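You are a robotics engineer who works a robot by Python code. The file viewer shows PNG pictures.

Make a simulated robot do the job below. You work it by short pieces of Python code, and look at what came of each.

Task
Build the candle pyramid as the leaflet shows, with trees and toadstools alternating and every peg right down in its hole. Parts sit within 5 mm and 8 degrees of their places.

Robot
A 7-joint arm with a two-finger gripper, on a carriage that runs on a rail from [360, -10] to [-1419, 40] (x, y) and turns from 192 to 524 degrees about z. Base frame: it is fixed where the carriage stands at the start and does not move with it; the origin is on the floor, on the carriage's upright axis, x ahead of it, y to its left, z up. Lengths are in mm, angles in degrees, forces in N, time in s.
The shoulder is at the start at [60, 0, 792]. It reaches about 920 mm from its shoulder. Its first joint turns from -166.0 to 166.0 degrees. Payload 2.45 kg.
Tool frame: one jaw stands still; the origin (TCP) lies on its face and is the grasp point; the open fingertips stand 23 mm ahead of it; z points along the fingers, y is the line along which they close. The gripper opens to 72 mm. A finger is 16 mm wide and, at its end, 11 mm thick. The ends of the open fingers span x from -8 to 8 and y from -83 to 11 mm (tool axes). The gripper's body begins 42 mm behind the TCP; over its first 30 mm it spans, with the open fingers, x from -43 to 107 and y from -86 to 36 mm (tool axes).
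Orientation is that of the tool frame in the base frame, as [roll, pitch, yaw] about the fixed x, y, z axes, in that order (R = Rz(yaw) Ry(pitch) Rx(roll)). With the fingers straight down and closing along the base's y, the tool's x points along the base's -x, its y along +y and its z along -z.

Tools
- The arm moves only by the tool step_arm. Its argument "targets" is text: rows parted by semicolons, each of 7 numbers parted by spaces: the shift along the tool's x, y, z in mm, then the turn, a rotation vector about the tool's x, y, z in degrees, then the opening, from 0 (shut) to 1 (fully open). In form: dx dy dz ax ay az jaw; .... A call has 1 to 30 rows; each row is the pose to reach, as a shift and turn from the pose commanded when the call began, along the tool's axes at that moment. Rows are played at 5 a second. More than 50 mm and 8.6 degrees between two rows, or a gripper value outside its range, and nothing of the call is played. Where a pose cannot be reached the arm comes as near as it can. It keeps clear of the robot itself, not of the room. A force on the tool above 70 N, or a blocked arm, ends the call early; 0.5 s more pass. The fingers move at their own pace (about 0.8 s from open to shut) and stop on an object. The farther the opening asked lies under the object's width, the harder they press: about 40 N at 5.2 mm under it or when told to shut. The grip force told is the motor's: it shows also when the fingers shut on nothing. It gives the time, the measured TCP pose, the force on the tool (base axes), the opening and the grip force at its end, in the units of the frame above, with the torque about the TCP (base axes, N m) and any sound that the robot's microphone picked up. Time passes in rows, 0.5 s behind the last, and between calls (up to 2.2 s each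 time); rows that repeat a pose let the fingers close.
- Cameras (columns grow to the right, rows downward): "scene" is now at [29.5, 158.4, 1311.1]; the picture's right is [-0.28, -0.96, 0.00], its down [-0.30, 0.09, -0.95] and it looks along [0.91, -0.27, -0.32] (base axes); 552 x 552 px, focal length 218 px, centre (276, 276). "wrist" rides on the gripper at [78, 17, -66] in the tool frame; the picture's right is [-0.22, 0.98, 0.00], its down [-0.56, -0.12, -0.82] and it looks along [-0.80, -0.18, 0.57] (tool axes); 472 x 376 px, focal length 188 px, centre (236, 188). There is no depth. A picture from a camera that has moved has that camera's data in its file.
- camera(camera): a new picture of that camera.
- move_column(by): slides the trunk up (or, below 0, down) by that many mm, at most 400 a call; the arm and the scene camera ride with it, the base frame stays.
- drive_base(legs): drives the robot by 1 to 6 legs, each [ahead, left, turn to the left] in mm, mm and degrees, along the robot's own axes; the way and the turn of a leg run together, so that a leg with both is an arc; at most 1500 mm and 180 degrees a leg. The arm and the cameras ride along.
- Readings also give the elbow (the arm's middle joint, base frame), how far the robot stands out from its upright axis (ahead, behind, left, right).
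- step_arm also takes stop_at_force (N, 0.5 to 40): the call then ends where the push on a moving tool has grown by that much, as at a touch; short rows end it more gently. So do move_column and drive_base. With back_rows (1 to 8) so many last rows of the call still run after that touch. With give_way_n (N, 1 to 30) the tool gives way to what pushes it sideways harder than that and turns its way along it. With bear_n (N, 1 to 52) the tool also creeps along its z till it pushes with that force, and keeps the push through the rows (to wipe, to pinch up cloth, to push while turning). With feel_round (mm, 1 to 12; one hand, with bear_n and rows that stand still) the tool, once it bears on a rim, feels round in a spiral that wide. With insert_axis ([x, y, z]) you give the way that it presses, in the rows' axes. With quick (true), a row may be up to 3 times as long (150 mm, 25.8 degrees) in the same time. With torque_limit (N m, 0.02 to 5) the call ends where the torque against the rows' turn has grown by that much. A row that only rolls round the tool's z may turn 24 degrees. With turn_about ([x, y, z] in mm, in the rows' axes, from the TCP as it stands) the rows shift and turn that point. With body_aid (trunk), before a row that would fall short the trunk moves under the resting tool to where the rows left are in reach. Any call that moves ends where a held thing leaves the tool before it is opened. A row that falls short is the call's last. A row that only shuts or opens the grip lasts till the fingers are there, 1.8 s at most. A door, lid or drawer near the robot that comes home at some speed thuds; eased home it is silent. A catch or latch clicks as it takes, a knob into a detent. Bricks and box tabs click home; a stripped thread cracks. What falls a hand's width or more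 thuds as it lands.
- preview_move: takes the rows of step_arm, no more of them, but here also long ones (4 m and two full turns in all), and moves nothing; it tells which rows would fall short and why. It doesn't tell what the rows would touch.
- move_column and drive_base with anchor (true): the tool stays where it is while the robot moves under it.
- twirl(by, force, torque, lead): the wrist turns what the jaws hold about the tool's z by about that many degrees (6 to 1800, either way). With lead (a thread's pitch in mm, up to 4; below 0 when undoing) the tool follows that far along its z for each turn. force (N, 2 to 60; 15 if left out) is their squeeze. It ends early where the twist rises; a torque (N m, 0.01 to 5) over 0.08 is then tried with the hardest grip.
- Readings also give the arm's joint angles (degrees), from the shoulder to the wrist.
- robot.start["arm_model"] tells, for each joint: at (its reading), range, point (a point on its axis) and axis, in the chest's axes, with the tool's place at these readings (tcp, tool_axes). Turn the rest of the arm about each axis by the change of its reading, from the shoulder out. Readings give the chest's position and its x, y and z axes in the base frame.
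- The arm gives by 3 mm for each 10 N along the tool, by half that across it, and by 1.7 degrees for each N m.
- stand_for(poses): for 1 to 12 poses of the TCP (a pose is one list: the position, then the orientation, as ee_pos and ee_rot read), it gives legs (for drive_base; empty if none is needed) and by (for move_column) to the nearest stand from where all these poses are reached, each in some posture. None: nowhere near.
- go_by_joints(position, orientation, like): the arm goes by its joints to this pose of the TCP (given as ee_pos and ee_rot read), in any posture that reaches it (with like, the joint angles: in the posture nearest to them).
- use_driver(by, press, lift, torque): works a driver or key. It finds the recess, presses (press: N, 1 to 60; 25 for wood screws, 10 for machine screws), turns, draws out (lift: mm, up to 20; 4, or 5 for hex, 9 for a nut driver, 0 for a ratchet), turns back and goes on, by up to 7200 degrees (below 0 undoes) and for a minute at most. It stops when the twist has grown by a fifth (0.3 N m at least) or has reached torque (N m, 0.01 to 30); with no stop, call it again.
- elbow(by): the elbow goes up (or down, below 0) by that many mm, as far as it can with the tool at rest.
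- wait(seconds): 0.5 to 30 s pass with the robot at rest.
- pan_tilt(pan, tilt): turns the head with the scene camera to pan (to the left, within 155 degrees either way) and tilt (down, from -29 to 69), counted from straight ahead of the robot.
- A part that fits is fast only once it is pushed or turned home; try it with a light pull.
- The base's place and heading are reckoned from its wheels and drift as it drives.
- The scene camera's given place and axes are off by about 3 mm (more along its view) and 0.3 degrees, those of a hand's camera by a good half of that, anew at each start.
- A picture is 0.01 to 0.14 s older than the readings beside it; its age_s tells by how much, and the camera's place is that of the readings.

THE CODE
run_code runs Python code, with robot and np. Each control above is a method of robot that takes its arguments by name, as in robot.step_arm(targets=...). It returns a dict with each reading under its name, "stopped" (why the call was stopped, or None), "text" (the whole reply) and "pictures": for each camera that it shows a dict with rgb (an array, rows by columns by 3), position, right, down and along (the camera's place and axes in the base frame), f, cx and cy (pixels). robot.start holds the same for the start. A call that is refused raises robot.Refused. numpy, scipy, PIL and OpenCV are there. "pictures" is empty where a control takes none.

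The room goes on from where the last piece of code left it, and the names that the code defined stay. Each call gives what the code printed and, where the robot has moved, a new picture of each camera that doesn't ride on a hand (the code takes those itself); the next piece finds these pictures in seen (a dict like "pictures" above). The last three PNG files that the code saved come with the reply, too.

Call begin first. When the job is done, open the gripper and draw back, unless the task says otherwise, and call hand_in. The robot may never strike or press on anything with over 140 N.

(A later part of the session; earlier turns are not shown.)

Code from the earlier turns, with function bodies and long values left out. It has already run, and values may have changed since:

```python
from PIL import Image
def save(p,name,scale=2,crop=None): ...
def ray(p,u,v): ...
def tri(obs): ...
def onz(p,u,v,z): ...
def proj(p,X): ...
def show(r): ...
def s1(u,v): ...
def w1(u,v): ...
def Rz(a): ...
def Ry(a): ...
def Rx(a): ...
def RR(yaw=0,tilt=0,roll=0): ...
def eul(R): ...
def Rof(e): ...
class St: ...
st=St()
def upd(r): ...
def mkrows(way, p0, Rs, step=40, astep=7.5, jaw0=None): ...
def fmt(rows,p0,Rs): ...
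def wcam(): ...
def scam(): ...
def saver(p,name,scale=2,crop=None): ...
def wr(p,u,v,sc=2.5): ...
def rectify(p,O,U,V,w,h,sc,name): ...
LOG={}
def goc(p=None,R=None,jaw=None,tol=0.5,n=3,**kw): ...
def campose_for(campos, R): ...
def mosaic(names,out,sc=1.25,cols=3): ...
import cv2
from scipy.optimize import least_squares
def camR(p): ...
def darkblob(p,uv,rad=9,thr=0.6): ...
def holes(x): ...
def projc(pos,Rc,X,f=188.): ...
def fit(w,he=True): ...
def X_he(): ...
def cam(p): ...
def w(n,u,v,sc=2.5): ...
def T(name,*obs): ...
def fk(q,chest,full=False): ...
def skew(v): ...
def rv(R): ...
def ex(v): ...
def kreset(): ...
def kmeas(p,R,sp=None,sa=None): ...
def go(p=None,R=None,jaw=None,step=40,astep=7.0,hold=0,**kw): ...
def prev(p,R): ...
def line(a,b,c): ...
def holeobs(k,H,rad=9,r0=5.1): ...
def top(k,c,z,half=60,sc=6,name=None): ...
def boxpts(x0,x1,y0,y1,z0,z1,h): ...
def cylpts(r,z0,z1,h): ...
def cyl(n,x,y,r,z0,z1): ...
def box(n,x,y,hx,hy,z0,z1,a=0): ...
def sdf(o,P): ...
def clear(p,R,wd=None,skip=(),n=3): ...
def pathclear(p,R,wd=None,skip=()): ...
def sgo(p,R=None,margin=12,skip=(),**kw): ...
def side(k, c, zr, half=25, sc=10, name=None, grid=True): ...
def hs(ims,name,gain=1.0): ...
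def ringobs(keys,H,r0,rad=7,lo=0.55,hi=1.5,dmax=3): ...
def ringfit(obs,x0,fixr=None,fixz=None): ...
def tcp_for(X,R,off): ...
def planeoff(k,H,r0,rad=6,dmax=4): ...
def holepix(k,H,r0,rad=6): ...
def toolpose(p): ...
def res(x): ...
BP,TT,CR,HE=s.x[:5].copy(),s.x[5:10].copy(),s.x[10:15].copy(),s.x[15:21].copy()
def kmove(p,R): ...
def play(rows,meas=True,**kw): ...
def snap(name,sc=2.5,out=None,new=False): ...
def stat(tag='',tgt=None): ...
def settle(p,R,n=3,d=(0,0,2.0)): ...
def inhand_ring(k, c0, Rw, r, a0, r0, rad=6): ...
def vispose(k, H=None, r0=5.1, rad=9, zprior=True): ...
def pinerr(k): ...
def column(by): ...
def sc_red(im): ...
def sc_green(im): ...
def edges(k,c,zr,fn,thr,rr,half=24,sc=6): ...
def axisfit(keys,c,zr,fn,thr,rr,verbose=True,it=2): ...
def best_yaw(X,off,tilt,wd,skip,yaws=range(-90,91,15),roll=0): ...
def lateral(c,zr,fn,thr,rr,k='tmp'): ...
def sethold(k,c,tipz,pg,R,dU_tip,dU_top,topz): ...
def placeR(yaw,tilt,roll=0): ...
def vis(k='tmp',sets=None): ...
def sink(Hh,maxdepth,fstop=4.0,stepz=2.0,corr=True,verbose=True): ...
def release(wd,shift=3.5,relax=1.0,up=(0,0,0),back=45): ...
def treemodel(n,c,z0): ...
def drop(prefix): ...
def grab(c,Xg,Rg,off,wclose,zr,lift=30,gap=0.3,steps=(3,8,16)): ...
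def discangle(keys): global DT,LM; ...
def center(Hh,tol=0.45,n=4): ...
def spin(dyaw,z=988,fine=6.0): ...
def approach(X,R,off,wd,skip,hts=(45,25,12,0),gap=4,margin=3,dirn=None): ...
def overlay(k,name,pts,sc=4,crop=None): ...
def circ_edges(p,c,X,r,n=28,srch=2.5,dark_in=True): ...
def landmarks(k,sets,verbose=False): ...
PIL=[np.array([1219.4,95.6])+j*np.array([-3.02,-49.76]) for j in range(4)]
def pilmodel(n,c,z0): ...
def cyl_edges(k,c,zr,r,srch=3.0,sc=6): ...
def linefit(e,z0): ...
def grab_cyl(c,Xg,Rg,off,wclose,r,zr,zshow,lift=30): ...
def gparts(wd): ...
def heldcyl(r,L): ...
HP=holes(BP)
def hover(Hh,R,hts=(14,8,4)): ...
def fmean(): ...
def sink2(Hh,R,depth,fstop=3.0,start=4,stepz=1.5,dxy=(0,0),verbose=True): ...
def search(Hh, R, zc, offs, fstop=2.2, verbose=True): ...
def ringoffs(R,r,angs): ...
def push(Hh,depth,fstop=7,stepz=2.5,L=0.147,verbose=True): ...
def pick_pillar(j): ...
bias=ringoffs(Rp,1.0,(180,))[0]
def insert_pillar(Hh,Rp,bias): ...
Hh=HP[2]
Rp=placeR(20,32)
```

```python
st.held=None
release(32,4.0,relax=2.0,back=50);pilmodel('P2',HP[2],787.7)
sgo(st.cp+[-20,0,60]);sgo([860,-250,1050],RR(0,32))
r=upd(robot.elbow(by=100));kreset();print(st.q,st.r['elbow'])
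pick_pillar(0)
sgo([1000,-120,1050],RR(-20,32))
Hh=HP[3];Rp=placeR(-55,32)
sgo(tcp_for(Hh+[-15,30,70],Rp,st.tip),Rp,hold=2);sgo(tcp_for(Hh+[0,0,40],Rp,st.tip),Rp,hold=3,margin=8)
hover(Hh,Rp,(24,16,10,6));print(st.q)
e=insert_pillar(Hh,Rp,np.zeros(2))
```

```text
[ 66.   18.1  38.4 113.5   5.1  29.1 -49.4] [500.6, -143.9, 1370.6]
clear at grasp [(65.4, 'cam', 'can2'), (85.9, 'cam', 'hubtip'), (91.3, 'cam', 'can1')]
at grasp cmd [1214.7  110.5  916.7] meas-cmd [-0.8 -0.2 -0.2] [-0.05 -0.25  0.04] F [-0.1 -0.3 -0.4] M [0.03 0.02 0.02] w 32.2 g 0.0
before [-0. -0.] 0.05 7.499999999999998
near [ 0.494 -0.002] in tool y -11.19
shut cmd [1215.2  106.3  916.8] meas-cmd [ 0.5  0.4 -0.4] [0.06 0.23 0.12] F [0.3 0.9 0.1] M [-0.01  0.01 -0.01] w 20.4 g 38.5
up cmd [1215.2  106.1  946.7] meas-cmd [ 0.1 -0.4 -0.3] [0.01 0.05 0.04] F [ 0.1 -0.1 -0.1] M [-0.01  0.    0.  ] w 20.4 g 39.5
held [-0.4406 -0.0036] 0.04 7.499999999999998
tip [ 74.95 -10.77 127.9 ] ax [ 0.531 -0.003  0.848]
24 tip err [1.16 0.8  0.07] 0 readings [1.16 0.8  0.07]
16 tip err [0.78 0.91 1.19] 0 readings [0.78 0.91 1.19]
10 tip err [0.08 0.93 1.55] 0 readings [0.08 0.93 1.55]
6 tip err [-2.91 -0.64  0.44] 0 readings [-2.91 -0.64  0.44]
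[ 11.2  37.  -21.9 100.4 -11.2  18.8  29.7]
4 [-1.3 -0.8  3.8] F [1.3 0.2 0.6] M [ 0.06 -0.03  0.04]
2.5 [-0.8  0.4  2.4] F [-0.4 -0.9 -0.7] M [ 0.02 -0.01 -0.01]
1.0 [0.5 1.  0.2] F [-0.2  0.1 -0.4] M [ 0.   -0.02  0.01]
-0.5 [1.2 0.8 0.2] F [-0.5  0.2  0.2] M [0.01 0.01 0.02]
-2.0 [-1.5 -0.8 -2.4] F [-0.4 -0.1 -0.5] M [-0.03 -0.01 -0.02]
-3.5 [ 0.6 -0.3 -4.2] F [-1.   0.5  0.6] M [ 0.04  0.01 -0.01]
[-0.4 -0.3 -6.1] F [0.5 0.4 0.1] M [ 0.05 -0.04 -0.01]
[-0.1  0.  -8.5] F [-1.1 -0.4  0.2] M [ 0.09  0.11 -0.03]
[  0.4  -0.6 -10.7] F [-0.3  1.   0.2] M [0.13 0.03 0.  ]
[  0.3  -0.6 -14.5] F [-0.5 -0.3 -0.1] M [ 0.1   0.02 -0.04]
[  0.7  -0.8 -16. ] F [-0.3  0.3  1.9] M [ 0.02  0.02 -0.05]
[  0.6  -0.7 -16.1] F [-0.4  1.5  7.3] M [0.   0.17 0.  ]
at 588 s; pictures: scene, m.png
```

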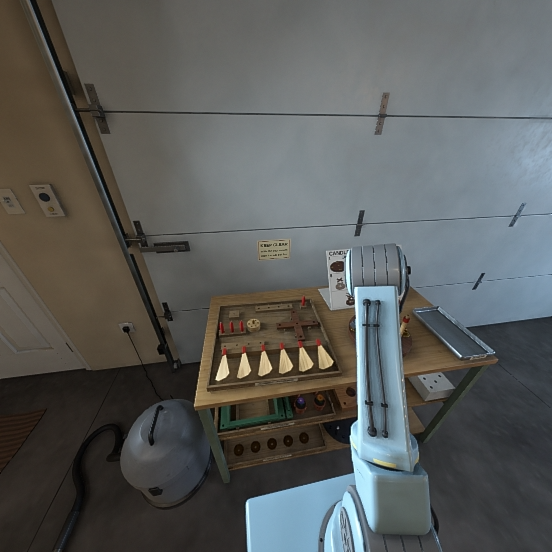

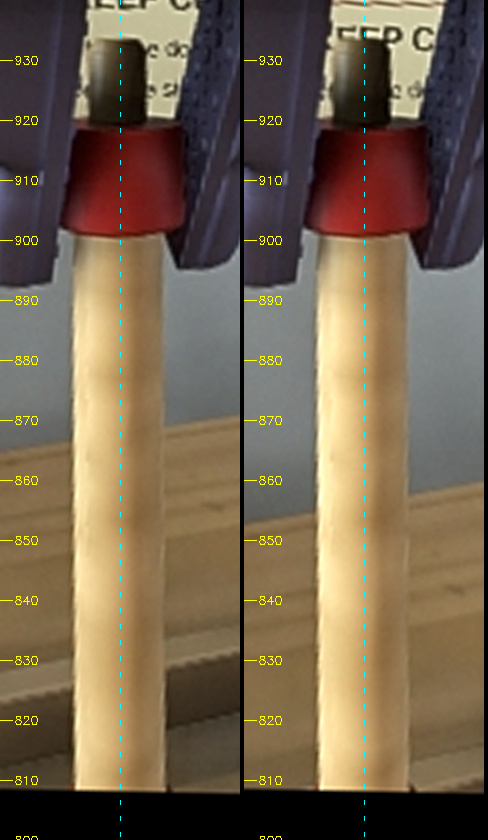

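```python
st.held=None
release(32,4.0,relax=2.0,back=50);pilmodel('P3',HP[3],787.7)
sgo(st.cp+[-30,30,10],margin=8)
sgo([830,-385,935],RR(-25,10),jaw=1.0,hold=2);go(st.cp+[0,0,-2],hold=3);snap('K3',out='w1.png')
sgo([860,-330,1090],RR(-35,10));sgo([860,-330,1090],RR(-35,25,90));sgo([900,-340,1100],RR(-35,35,180))
sgo([985,-360,1070],RR(-35,35,180),hold=3);go(st.cp+[0,0,-2],hold=3);snap('K4',out='w2.png');print(st.q)
```

```text
[ 10.5  36.  -33.4  81.3  21.1  40.4 151.1]
at 606 s; pictures: scene, w1.png, w2.png
```

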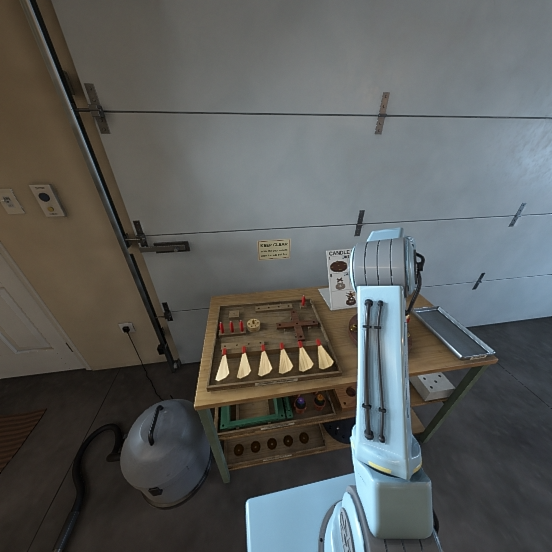

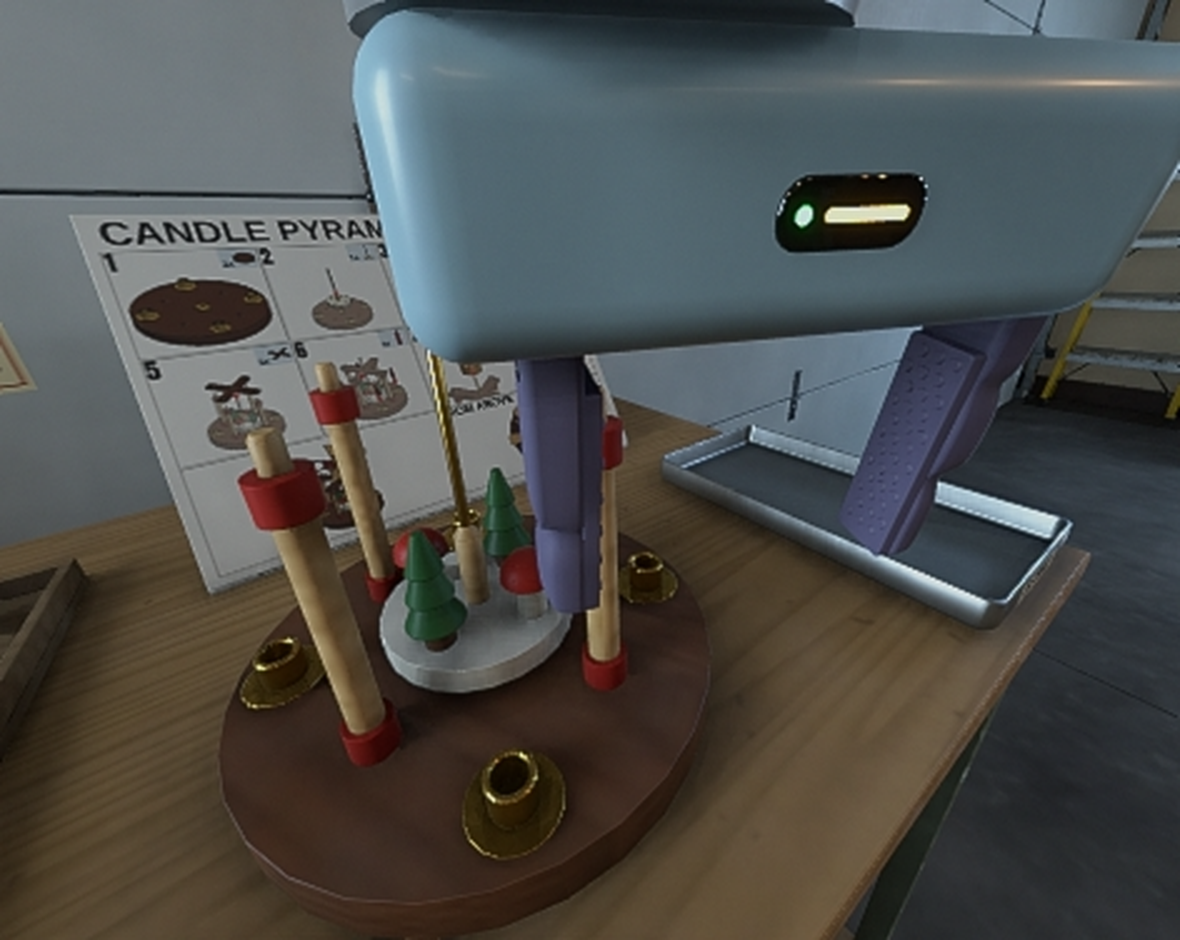

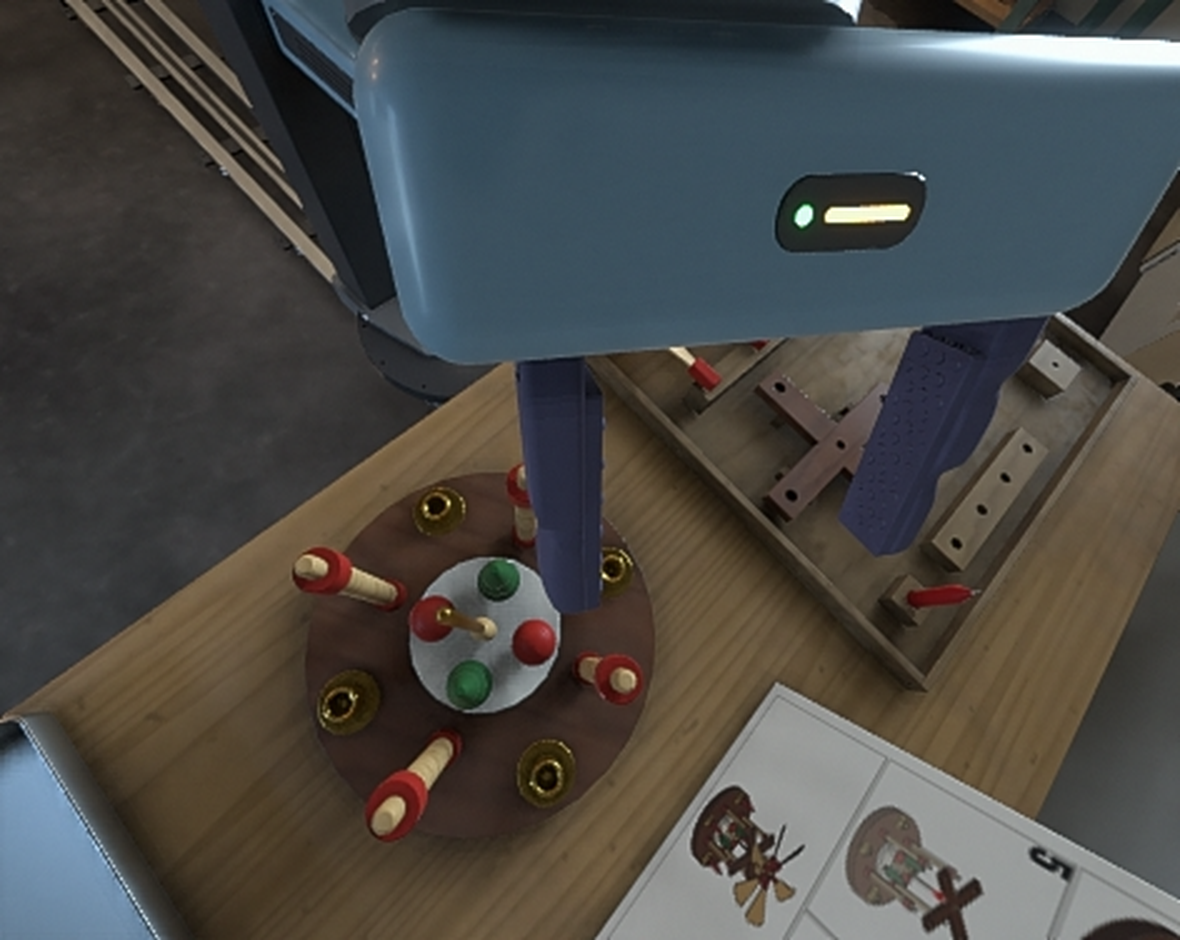

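```python
sgo([935,-440,1075],RR(10,35,180),hold=3);go(st.cp+[0,0,-2],hold=3);snap('K5');print(st.q)
def topmark(k,X,half,sc,rs):
    im=top(k,X,X[2],half,sc).copy()
    for r in rs: cv2.circle(im,(int(half*sc*16),int(half*sc*16)),int(r*sc*16),(0,255,255),1,cv2.LINE_AA,4)
    return im
rows=[]
for k in ('K4','K5'):
    rows.append(np.hstack([topmark(k,np.r_[HP[j][:2],936.5],14,9,(4.2,)) for j in range(4)]+[topmark(k,np.r_[BP[:2],997],14,9,(3,))]))
    rows.append(np.hstack([topmark(k,np.r_[HP[j][:2],922.5],14,9,(11,)) for j in range(4)]+[topmark(k,np.r_[BP[:2],810.8],63,2,(51,))]))
Image.fromarray(np.clip(np.vstack(rows)*1.3,0,255).astype(np.uint8)).save('m.png')
```

```text
[44.4 39.7 -4.9 67.9 20.2 68.2 86.5]
at 609 s; pictures: scene, m.png
```

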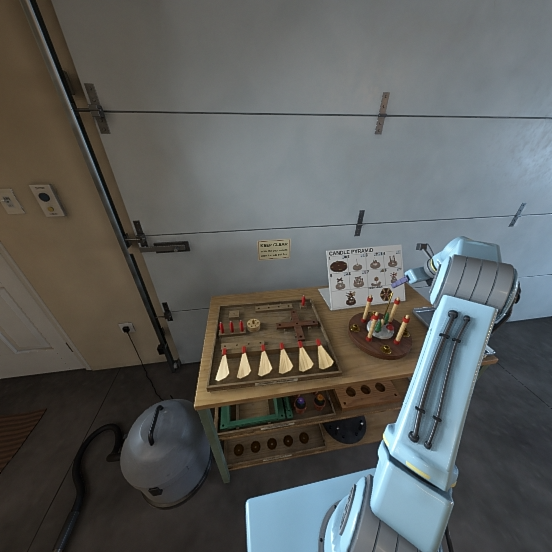

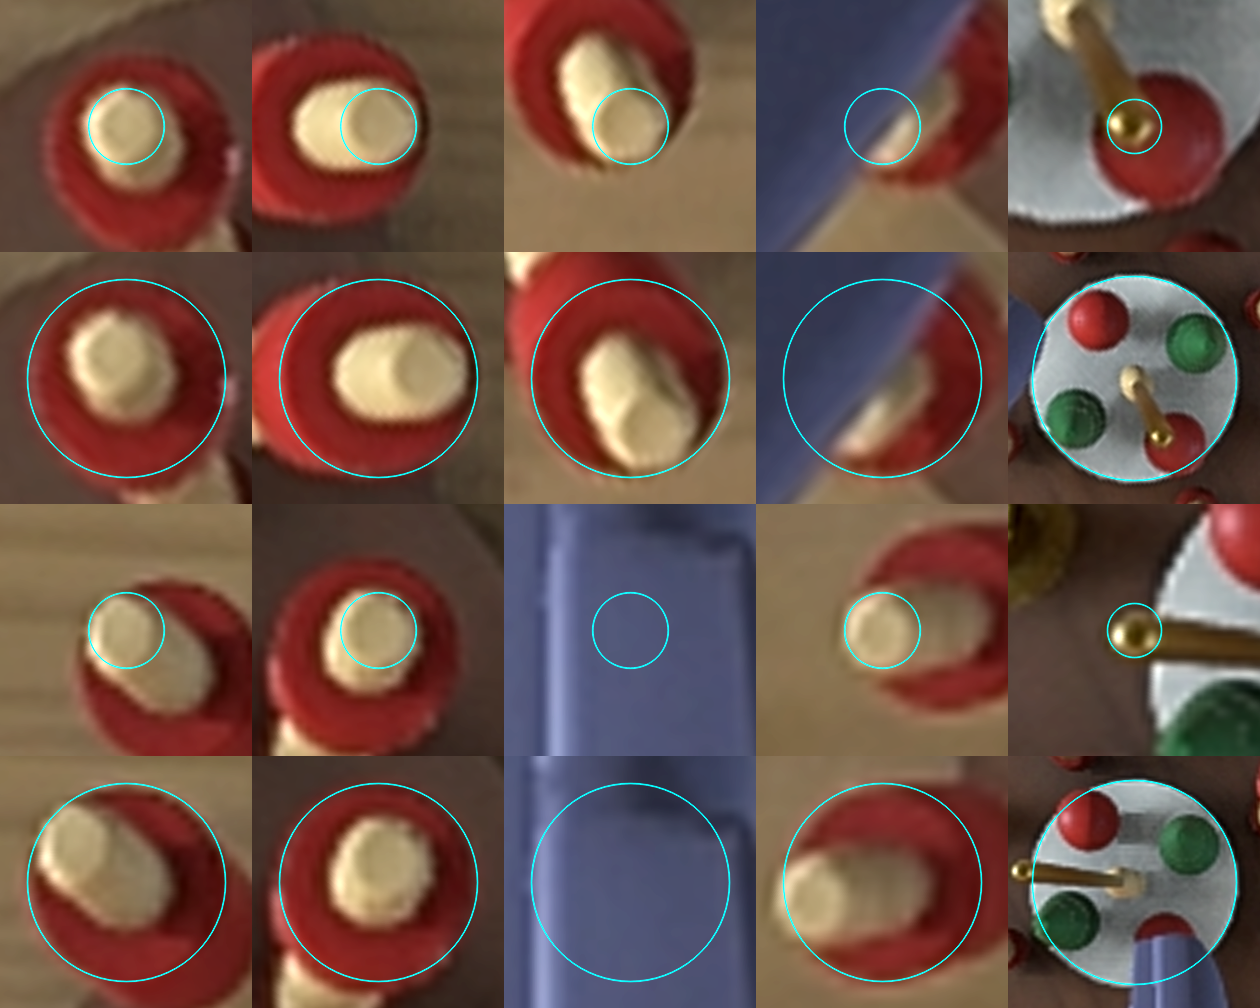

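```python
sgo([930,-300,1080],RR(0,30,180));sgo([1020,-70,960],RR(-3.5,27,180))
ya=CR[4];Rg=RR(ya,27,180);fw=np.array([np.cos(np.radians(ya)),np.sin(np.radians(ya)),0])
Xg=np.r_[CR[:2],786.2]-fw*34;off=np.array([0,-14,14.])
sgo(tcp_for(Xg+[0,0,50],Rg,off-[0,5,0]),Rg,jaw=40/71.8,hold=3);go(st.cp+[0,0,-8],hold=3);print(st.q)
LC=[(holes(CR),5.6,12),([CR[:3]],4.2,12)]
snap('X1',out='w1.png');print(landmarks('X1',LC,True)[2],(LOG['X1']['fix'][0]-st.cp).round(2))
im=rectify(cam('X1'),CR[:3]+fw*100+np.cross([0,0,1],fw)*100,-np.cross([0,0,1],fw),-fw,200,200,5,'m.png')
```

```text
[  1.9  46.8  -6.6  98.1  33.2  11.7 140.6]
[1070. -139.  792.] [-0.02  0.08  0.41] 28
[1080.   17.  792.] [ 0.15 -0.09  0.22] 23
[1075.  -61.  792.] [ 0.06 -0.05  0.6 ] 28
3 [ 0.2  -0.23 -0.02]
at 615 s; pictures: scene, w1.png, m.png
```

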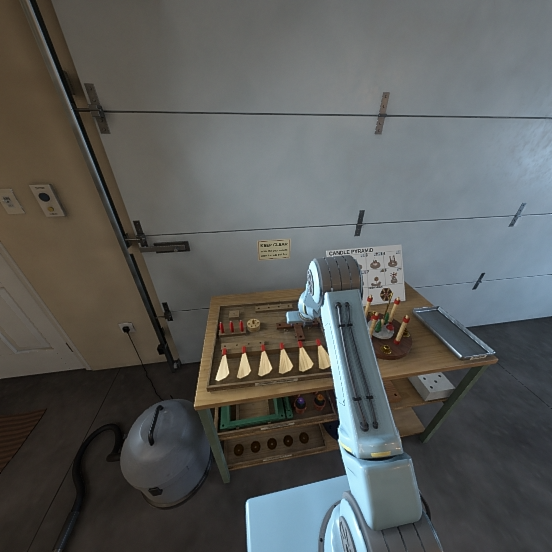

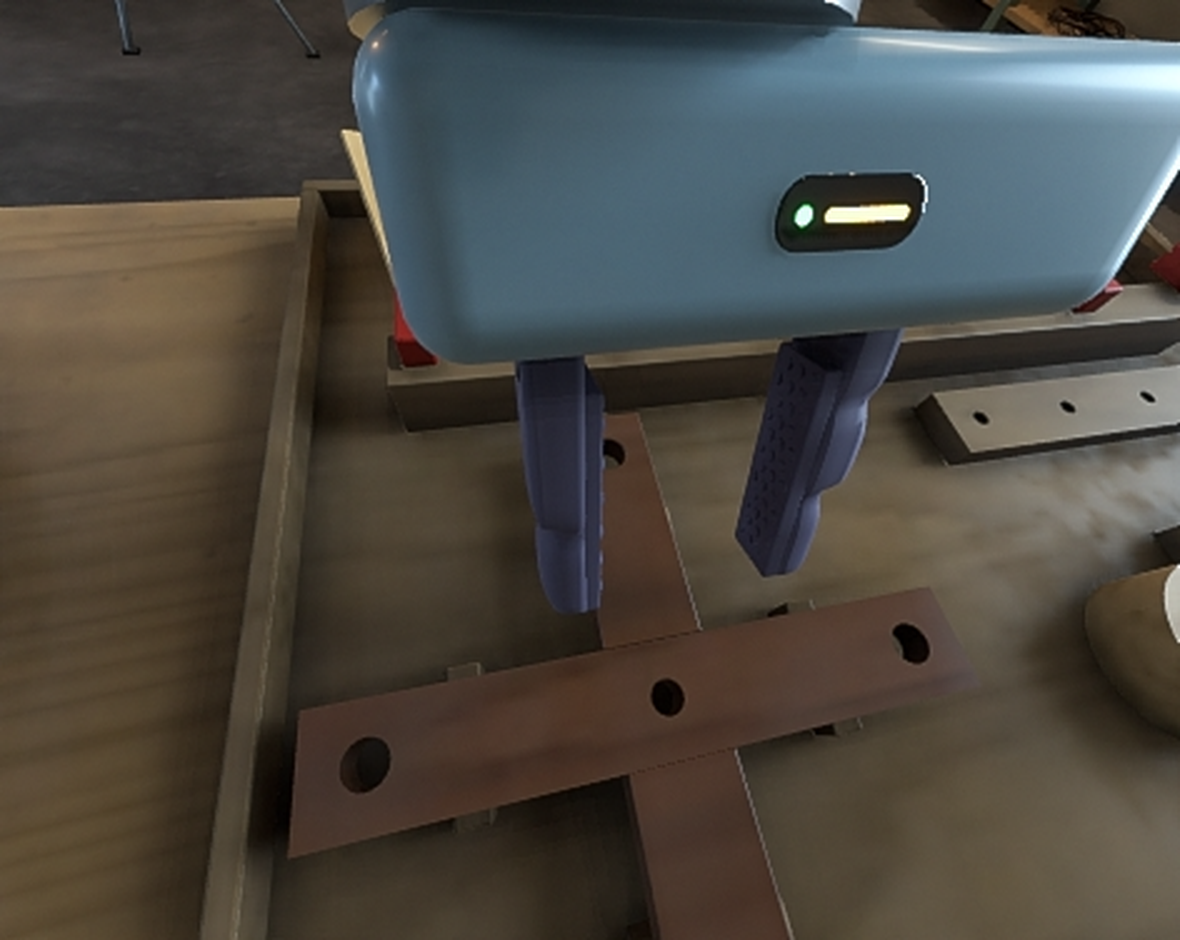

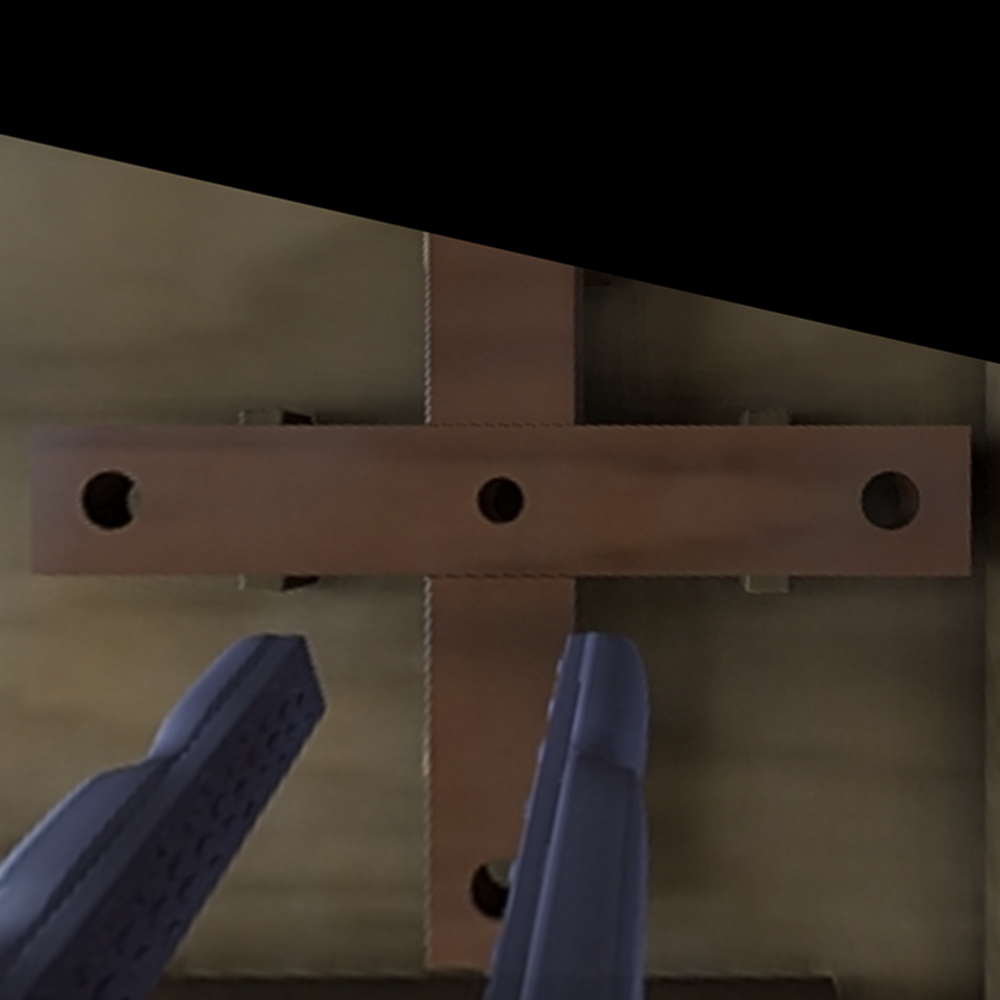

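```python
go(st.cp+[0,0,130]);column(-100)
drop('cross');off=np.array([0,-15,14.])
LC=[(holes(CR),5.9,12),([CR[:3]],4.65,12)]
approach(Xg,Rg,off,40,('tray',),hts=(35,20,8,0),gap=4,margin=3);print(st.q)
snap('X2');pos,R,n=landmarks('X2',LC);print(n,(pos-st.cp).round(2),(R.T@(Xg-pos)).round(2))
y=(R.T@(Xg-pos))[1]
go(st.cp+st.cR@np.array([0,y+15.2,0]),hold=3,meas=False);snap('X3');pos,R,n=landmarks('X3',LC);print(n,(R.T@(Xg-pos)).round(2))
go(jaw=18/71.8,hold=4,meas=False);stat('shut');pg=st.cp.copy()
for dz in (3,10,30):
    go(pg+[0,0,dz],step=6,hold=2,stop_at_force=8);stat(dz)
snap('X4',out='w1.png');
```

```text
[1034.7  -75.5  869.8] [ -5.9  35.8 -18.3  94.   20.2  31.2 146.1] [357.6, -9.7, 893.2]
clear at grasp [(14.5, 'fix', 'bench'), (14.5, 'mov', 'bench'), (18.6, 'body', 'bblk4')]
at grasp cmd [1033.3  -77.5  798.8] meas-cmd [-0.6 -0.3  0.3] [-0.26  0.09 -0.2 ] F [0.  0.7 0.2] M [ 0.03  0.01 -0.02] w 40.0 g 0.1
[ -2.9  41.3 -13.5  97.5  27.6  20.  144. ]
4 [0.82 0.18 0.26] [ -0.67 -19.09  14.  ]
4 [ -1.   -16.14  13.87]
shut cmd [1033.5  -73.6  798.8] meas-cmd [ 0.7 -1.3  0.6] [-0.32 -0.06 -0.18] F [ 1.   0.1 -0.9] M [ 0.03 -0.02  0.02] w 28.9 g 39.6
3 cmd [1033.5  -73.6  802.2] meas-cmd [-0.  -0.   0.7] [-0.2   0.12 -0.14] F [-0.3 -0.1 -0.4] M [0.   0.03 0.01] w 28.9 g 40.0
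10 cmd [1033.8  -73.4  808.6] meas-cmd [ 0.6  0.4 -0.6] [-0.13  0.09 -0.1 ] F [-0.1  0.6 -0.4] M [ 0.01  0.04 -0.01] w 28.9 g 39.5
30 cmd [1034.   -73.8  828.9] meas-cmd [ 0.6 -0.4  0.2] [-0.15  0.05 -0.1 ] F [-0.4  0.  -0.9] M [0.   0.01 0.05] w 28.9 g 39.5
at 630 s; pictures: scene, w1.png
```

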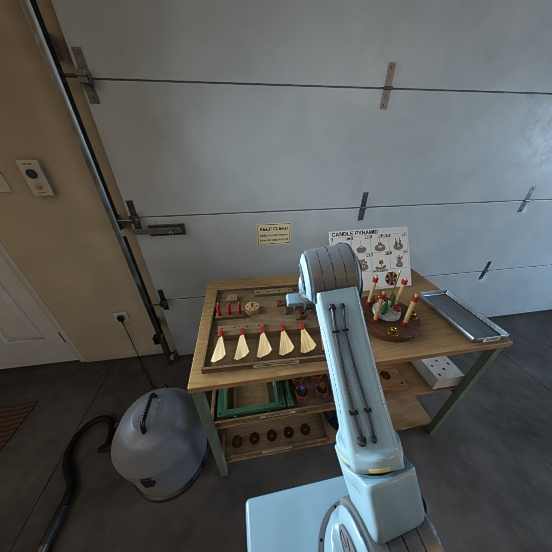

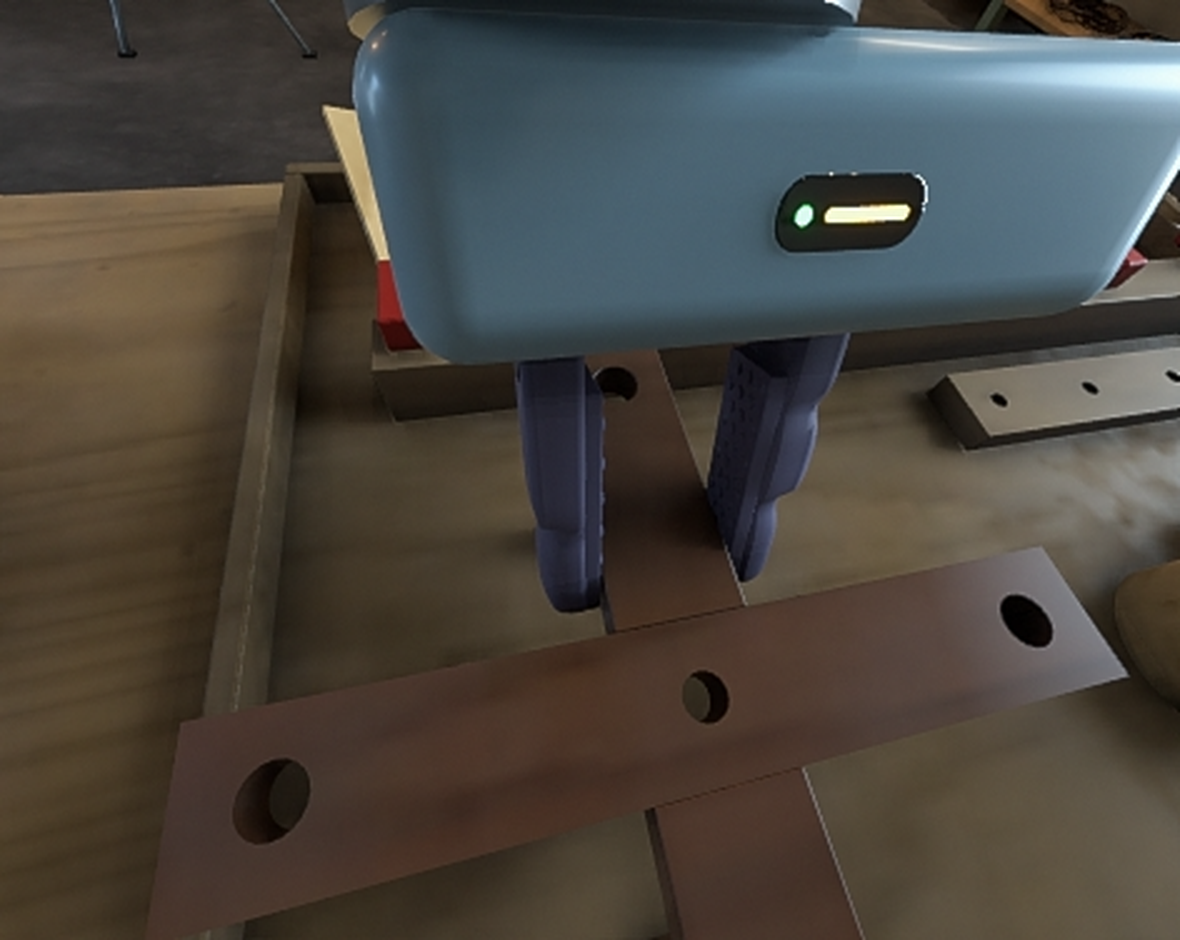

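```python
def inhand(k,circles,pos0,R0_,sp=1.5,sa=0.6,verbose=True):
    # pose the tool would have if the part still lay in its tray place
    p=dict(LOG[k]);t,Rc=X_he();x=np.zeros(6)
    for srch in (5,2.5,1.5,1.5):
        pn,Rn=pos0+x[:3],ex(np.radians(x[3:]))@R0_;p['fix']=(pn,Rn);c=cam(p);E=[]
        for X,r in circles:
            e=circ_edges(p,c,X,r,n=40,srch=srch)
            E+=e
        P=np.array([a[0] for a in E]);U=np.array([a[1] for a in E]);N=np.array([a[2] for a in E])
        def f(x):
            Rn=ex(np.radians(x[3:]))@R0_;pn=pos0+x[:3]
            return np.r_[np.sum((projc(pn+Rn@t,Rn@Rc,P)-U)*N,1)/0.5,x[:3]/sp,x[3:]/sa]
        s=least_squares(f,x,loss='cauchy',f_scale=0.8);x=s.x
    if verbose: print('inhand',x.round(2),len(E),np.median(np.abs(s.fun[:-6])).round(2)*0.5)
    return pos0+x[:3],ex(np.radians(x[3:]))@R0_
circ=[(h,5.85) for h in holes(CR)]+[(CR[:3],4.6)]
pX,RX=LOG['X3']['fix']
inhand('X3',circ,pX,RX)
pX,RX=inhand('X4',circ,pX,RX)
CT=RX.T@(CR[:3]-pX);CRot=RX.T@Rz(CR[4])   # cross centre (top face) and axes in the tool frame
print(CT.round(2))
st.held=np.vstack([boxpts(-94,94,-15,15,-12,0,6),boxpts(-15,15,-94,94,-12,0,6)])@CRot.T+CT
Rp=Rz(BP[4])@CRot.T
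for z in (1025,934.7):
    p=tcp_for(np.r_[BP[:2],z],Rp,CT);h=st.held;st.held=None;print(p.round(1),clear(p,Rp,40),np.linalg.norm(p-Rp[:,2]*182-[417,-9,1000]).round());st.held=h
```

```text
inhand [ 0.01 -0.06 -0.01  0.08  0.08 -0.01] 153 0.155
inhand [-0.02  1.42 -0.15  0.08 -0.12 -0.09] 155 0.205
[ 32.1  -14.92  23.94]
[ 937.8 -431.4 1031.8] [(26.2, 'fix', 'shaft'), (31.9, 'mov', 'shaft'), (80.7, 'fix', 'P2_p')] 667.0
[ 937.8 -431.4  941.5] [(13.7, 'cam', 'shaft'), (15.3, 'body', 'shaft'), (21.5, 'fix', 'shaft')] 647.0
at 630 s; pictures: none, as the robot has not moved
```

```python
go(st.cp+[0,0,70],step=15);column(90)
sgo([1000,-120,1075],Rz(5)@CRot.T,step=30)
Xc=lambda z:np.r_[BP[:2],z]
sgo(tcp_for(Xc(1060),Rp,CT),Rp,step=30,hold=2);print(st.q)
for z in (1040,1028,1020,1015):
    go(tcp_for(Xc(z),Rp,CT),Rp,step=10,hold=3,stop_at_force=2.5);print(z,(st.mp+st.mR@CT-Xc(z)).round(2),np.degrees(rv(st.mR@Rp.T)).round(2),st.F)
snap('X5',out='w1.png');inhand('X5',circ,pX,RX)
hs([topmark('X5',np.r_[BP[:2],997],14,12,(3,)),topmark('X5',np.r_[BP[:2],810.8],80,3,(51,))],'m.png',1.4)
```

```text
[1034.9  -75.1  987.3] [ -8.   34.  -20.8  92.2  16.2  35.4 148.6] [356.9, -10.1, 981.9]
[41.6 44.1 -8.7 56.5  7.6 87.6 73.3]
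1040 [-0.11 -0.42  0.9 ] [-0.04 -0.09 -0.16] [-0.2 -1.6 -0.4]
1028 [ 1.19 -1.29 -0.41] [-0.06 -0.07 -0.18] [ 0.1  1.  -0.7]
1020 [0.16 0.84 0.3 ] [-0.    0.04  0.43] [ 0.6 -0.7 -1. ]
1015 [ 0.61 -0.07  0.74] [-0.02  0.04  0.44] [ 0.1  0.  -0.9]
inhand [0.05 0.01 0.06 0.02 0.1  0.08] 131 0.185
at 642 s; pictures: scene, w1.png, m.png
```

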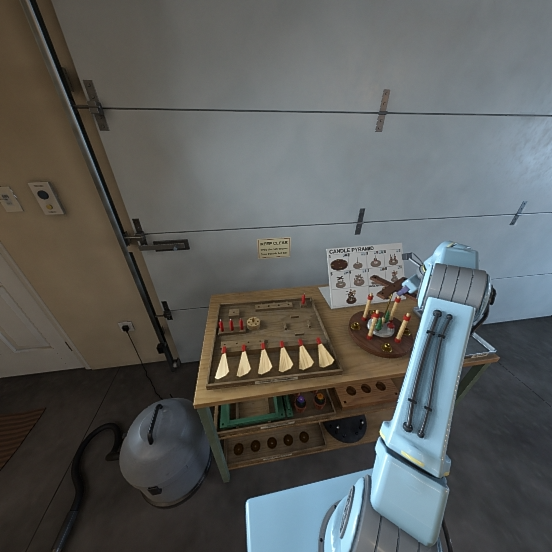

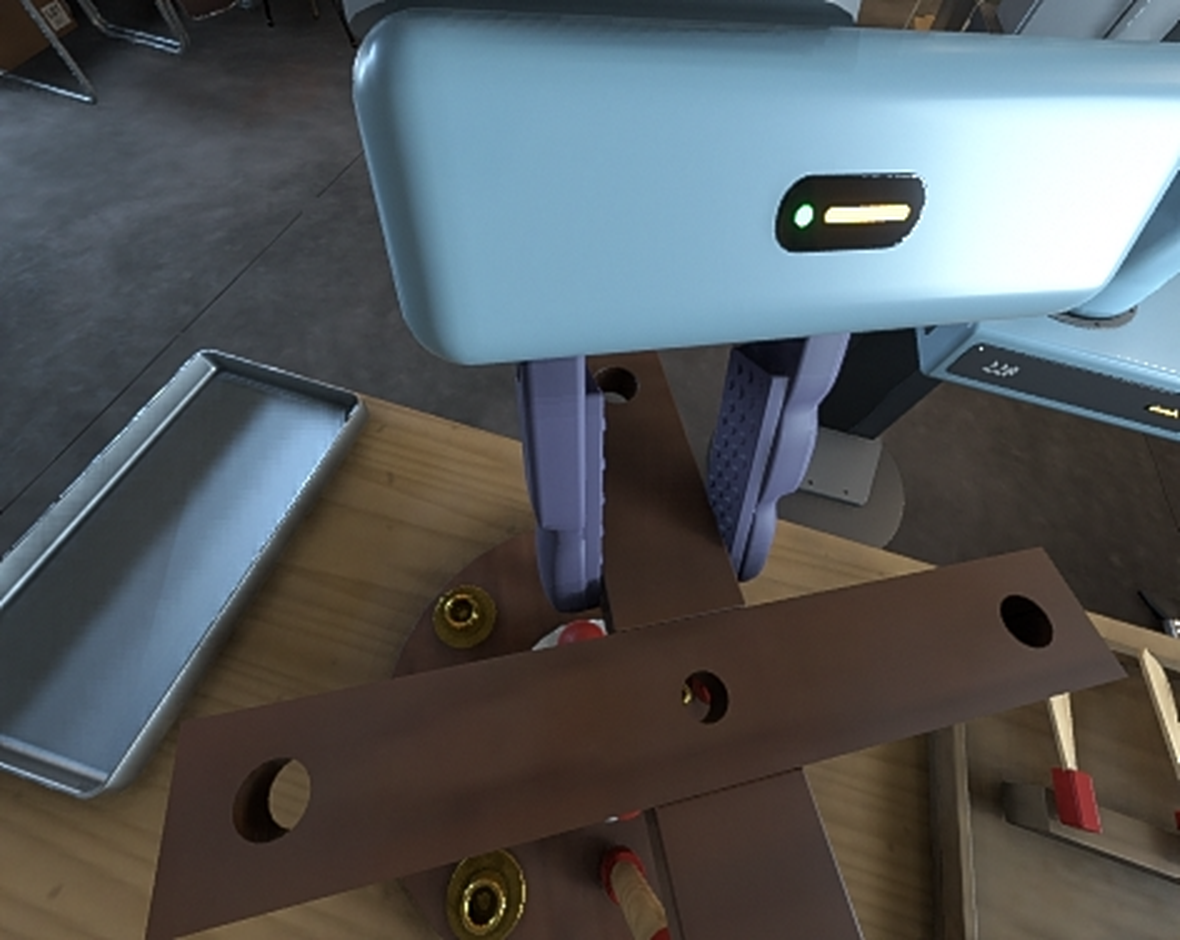

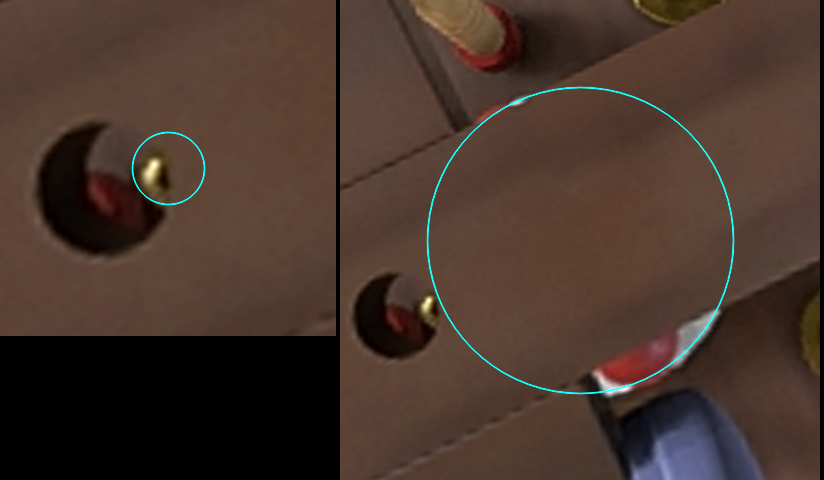

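```python
for z in (1011,1007,1002,994,980,966,957,952):
    r=go(tcp_for(Xc(z),Rp,CT),Rp,step=5,hold=3,stop_at_force=3);print(z,(st.mp+st.mR@CT-Xc(z)).round(2),np.degrees(rv(st.mR@Rp.T)).round(2),st.F)
    if r['stopped'] or st.F[2]>2: break
snap('X6',out='w1.png')
hs([topmark('X6',np.r_[HP[j][:2],936.5],14,12,(4.2,)) for j in (1,3)]+[topmark('X6',np.r_[BP[:2],997],14,12,(3,))],'m.png',1.6)
```

```text
1011 [1.29 0.24 0.73] [-0.14  0.05 -0.03] [ 0.6  0.2 -0.5]
1007 [-0.26  0.1  -0.62] [-0.13  0.05 -0.04] [ 0.3  0.6 -1.1]
1002 [ 1.3   0.31 -1.31] [-0.13  0.04 -0.04] [-0.4 -0.3 -1.4]
994 [ 2.13 -1.21 -0.27] [-0.14  0.07 -0.05] [-0.3  0.  -1. ]
980 [-1.36  0.61  0.28] [ 0.25  0.05 -0.04] [-0.3  0.3 -0.4]
966 [1.09 0.43 1.04] [ 0.26  0.01 -0.05] [-0.2  0.5 -1.6]
957 [ 0.11  0.55 -0.65] [ 0.28  0.03 -0.03] [-0.3  0.  -0.9]
952 [-1.16  1.28 -2.  ] [-0.17  0.15 -0.03] [-0.3 -0.6 -0.6]
at 651 s; pictures: scene, w1.png, m.png
```

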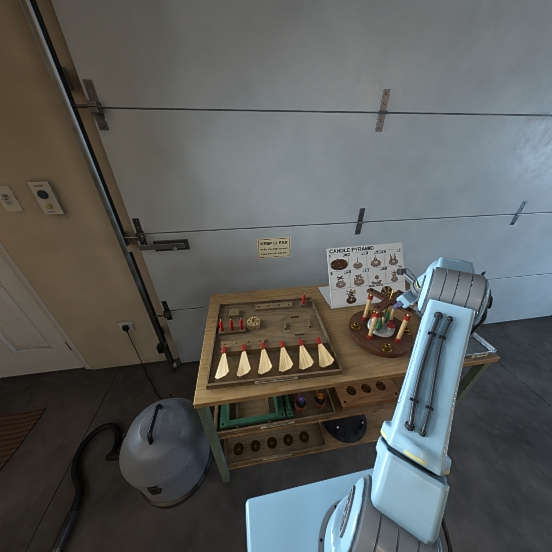

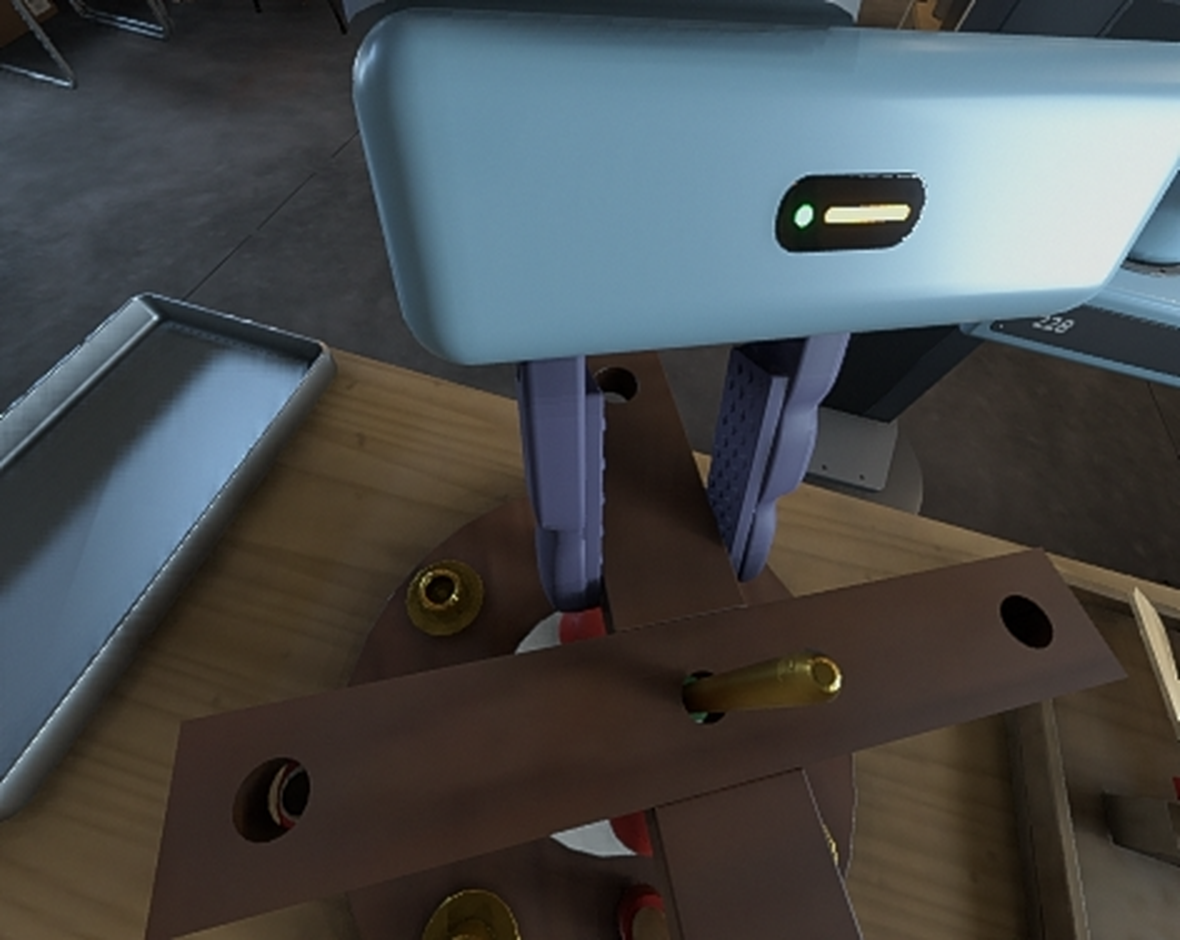

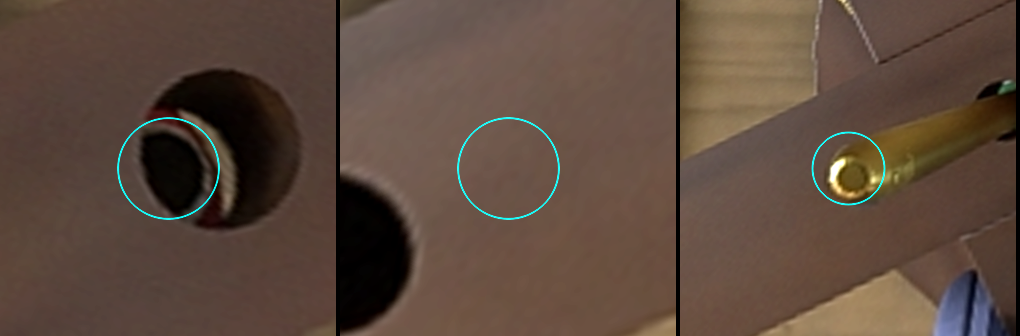

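```python
for z in (951.5,950,948.5,947,945,942,939,936.5,935,933.5,932,930.5):
    r=go(tcp_for(Xc(z),Rp,CT),Rp,hold=3,meas=z>949);print(z,(st.mp+st.mR@CT-Xc(z)).round(2),np.degrees(rv(st.mR@Rp.T)).round(2),st.F,st.M)
    if r['stopped'] or st.F[2]>(2 if z>937 else 6): break
snap('X7',out='w1.png');inhand('X7',circ,pX,RX);
```

```text
951.5 [ 0.27 -0.32  0.6 ] [-0.17  0.16  0.  ] [ 0.1 -0.2 -0.3] [-0.06  0.06  0.  ]
950 [-0.2  -0.37  0.35] [-0.17  0.18  0.  ] [-0.6 -0.5 -0.4] [0.01 0.03 0.02]
948.5 [ 0.78 -0.8   0.44] [-0.19  0.17 -0.02] [ 0.7 -0.5 -2. ] [-0.04  0.03 -0.01]
947 [ 0.41 -0.63  0.35] [-0.17  0.17 -0.01] [ 0.5  0.  -1. ] [-0.02  0.02 -0.01]
945 [0.76 0.12 0.9 ] [-0.17  0.14 -0.04] [ 0.1 -0.3 -1.1] [-0.05  0.04  0.02]
942 [ 0.28 -0.25  2.29] [-0.19  0.17 -0.04] [ 0.   0.6 -0.4] [-0.02  0.06  0.  ]
939 [ 0.88 -1.39  0.49] [-0.18  0.16 -0.03] [-0.6 -0.4 -0.4] [-0.03  0.    0.02]
936.5 [ 0.78 -0.43  0.8 ] [-0.18  0.15 -0.01] [-0.9 -0.5 -0.5] [-0.02  0.02 -0.02]
935 [-0.11 -0.25  0.89] [-0.19  0.16 -0.04] [-0.4  0.  -1.8] [ 0.02  0.03 -0.01]
933.5 [-0.78 -1.1   1.53] [-0.14  0.06 -0.02] [ 0.5 -0.2  0.3] [ 0.05 -0.06  0.03]
932 [-0.93 -1.04  2.94] [-0.12  0.06 -0.09] [ 0.4 -0.7  2.7] [ 0.03  0.02 -0.02]
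930.5 [-1.08 -1.04  4.44] [-0.12  0.05 -0.09] [ 1.1 -0.9  6.1] [ 0.    0.1  -0.01]
inhand [ 0.03  0.   -0.07 -0.01 -0.15  0.14] 121 0.225
at 662 s; pictures: scene, w1.png
```

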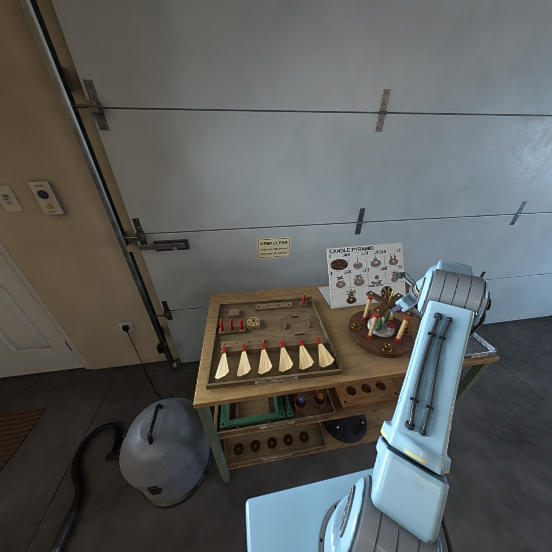

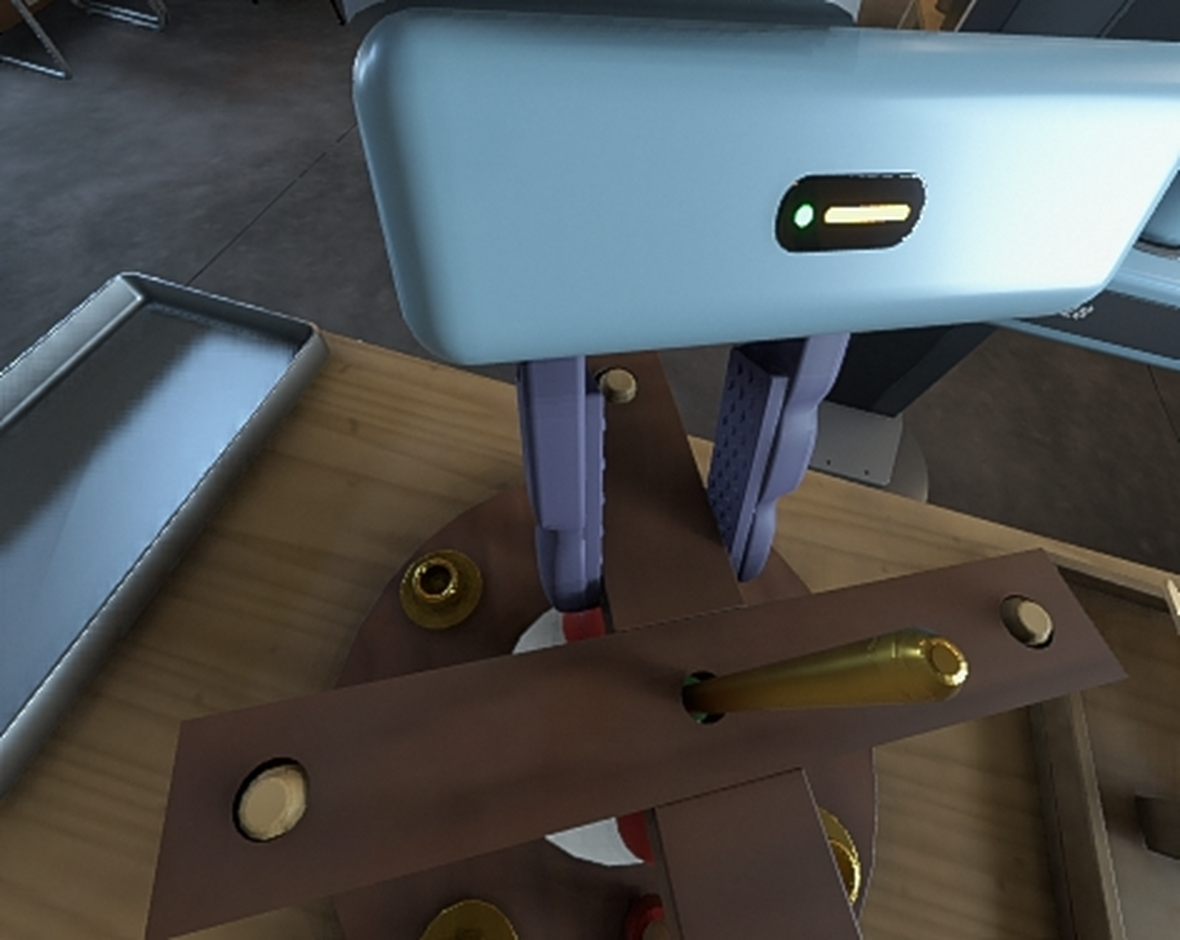

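```python
st.held=None
release(40,4.0,relax=3.5,back=70);snap('X8',out='w1.png')
box('crossA',BP[0],BP[1],94,15,922.7,934.9,BP[4]);box('crossB',BP[0],BP[1],15,94,922.7,934.9,BP[4])
sgo(st.cp+[-40,0,70],margin=10);sgo([850,-200,1120],RR(10,20,180))
S=scam();print(S['position'],S['along'],st.r['chest position'])
for t in ([700,150,1400],[650,120,1380],[750,150,1400]):
    print(t,prev(t,RR(0,0,180))[:200])
```

```text
[ 386.   159.3 1480.2] [ 0.8346 -0.1508 -0.5298] [356.9, -9.3, 983.5]
[700, 150, 1400] would fall short: row 1 (row 1: joint 6 at its end (1 is at the shoulder); short by 5.0 mm and 0.0 degrees; the last pose is in reach with the trunk moved by 50.0 mm; with body_aid the robot looks for
[650, 120, 1380] every row is in reach
[750, 150, 1400] would fall short: row 1 (row 1: joint 6 at its end (1 is at the shoulder); short by 15.0 mm and 1.0 degrees; the last pose is in reach with the trunk moved by 50.0 mm; with body_aid the robot looks fo
at 671 s; pictures: scene, w1.png
```

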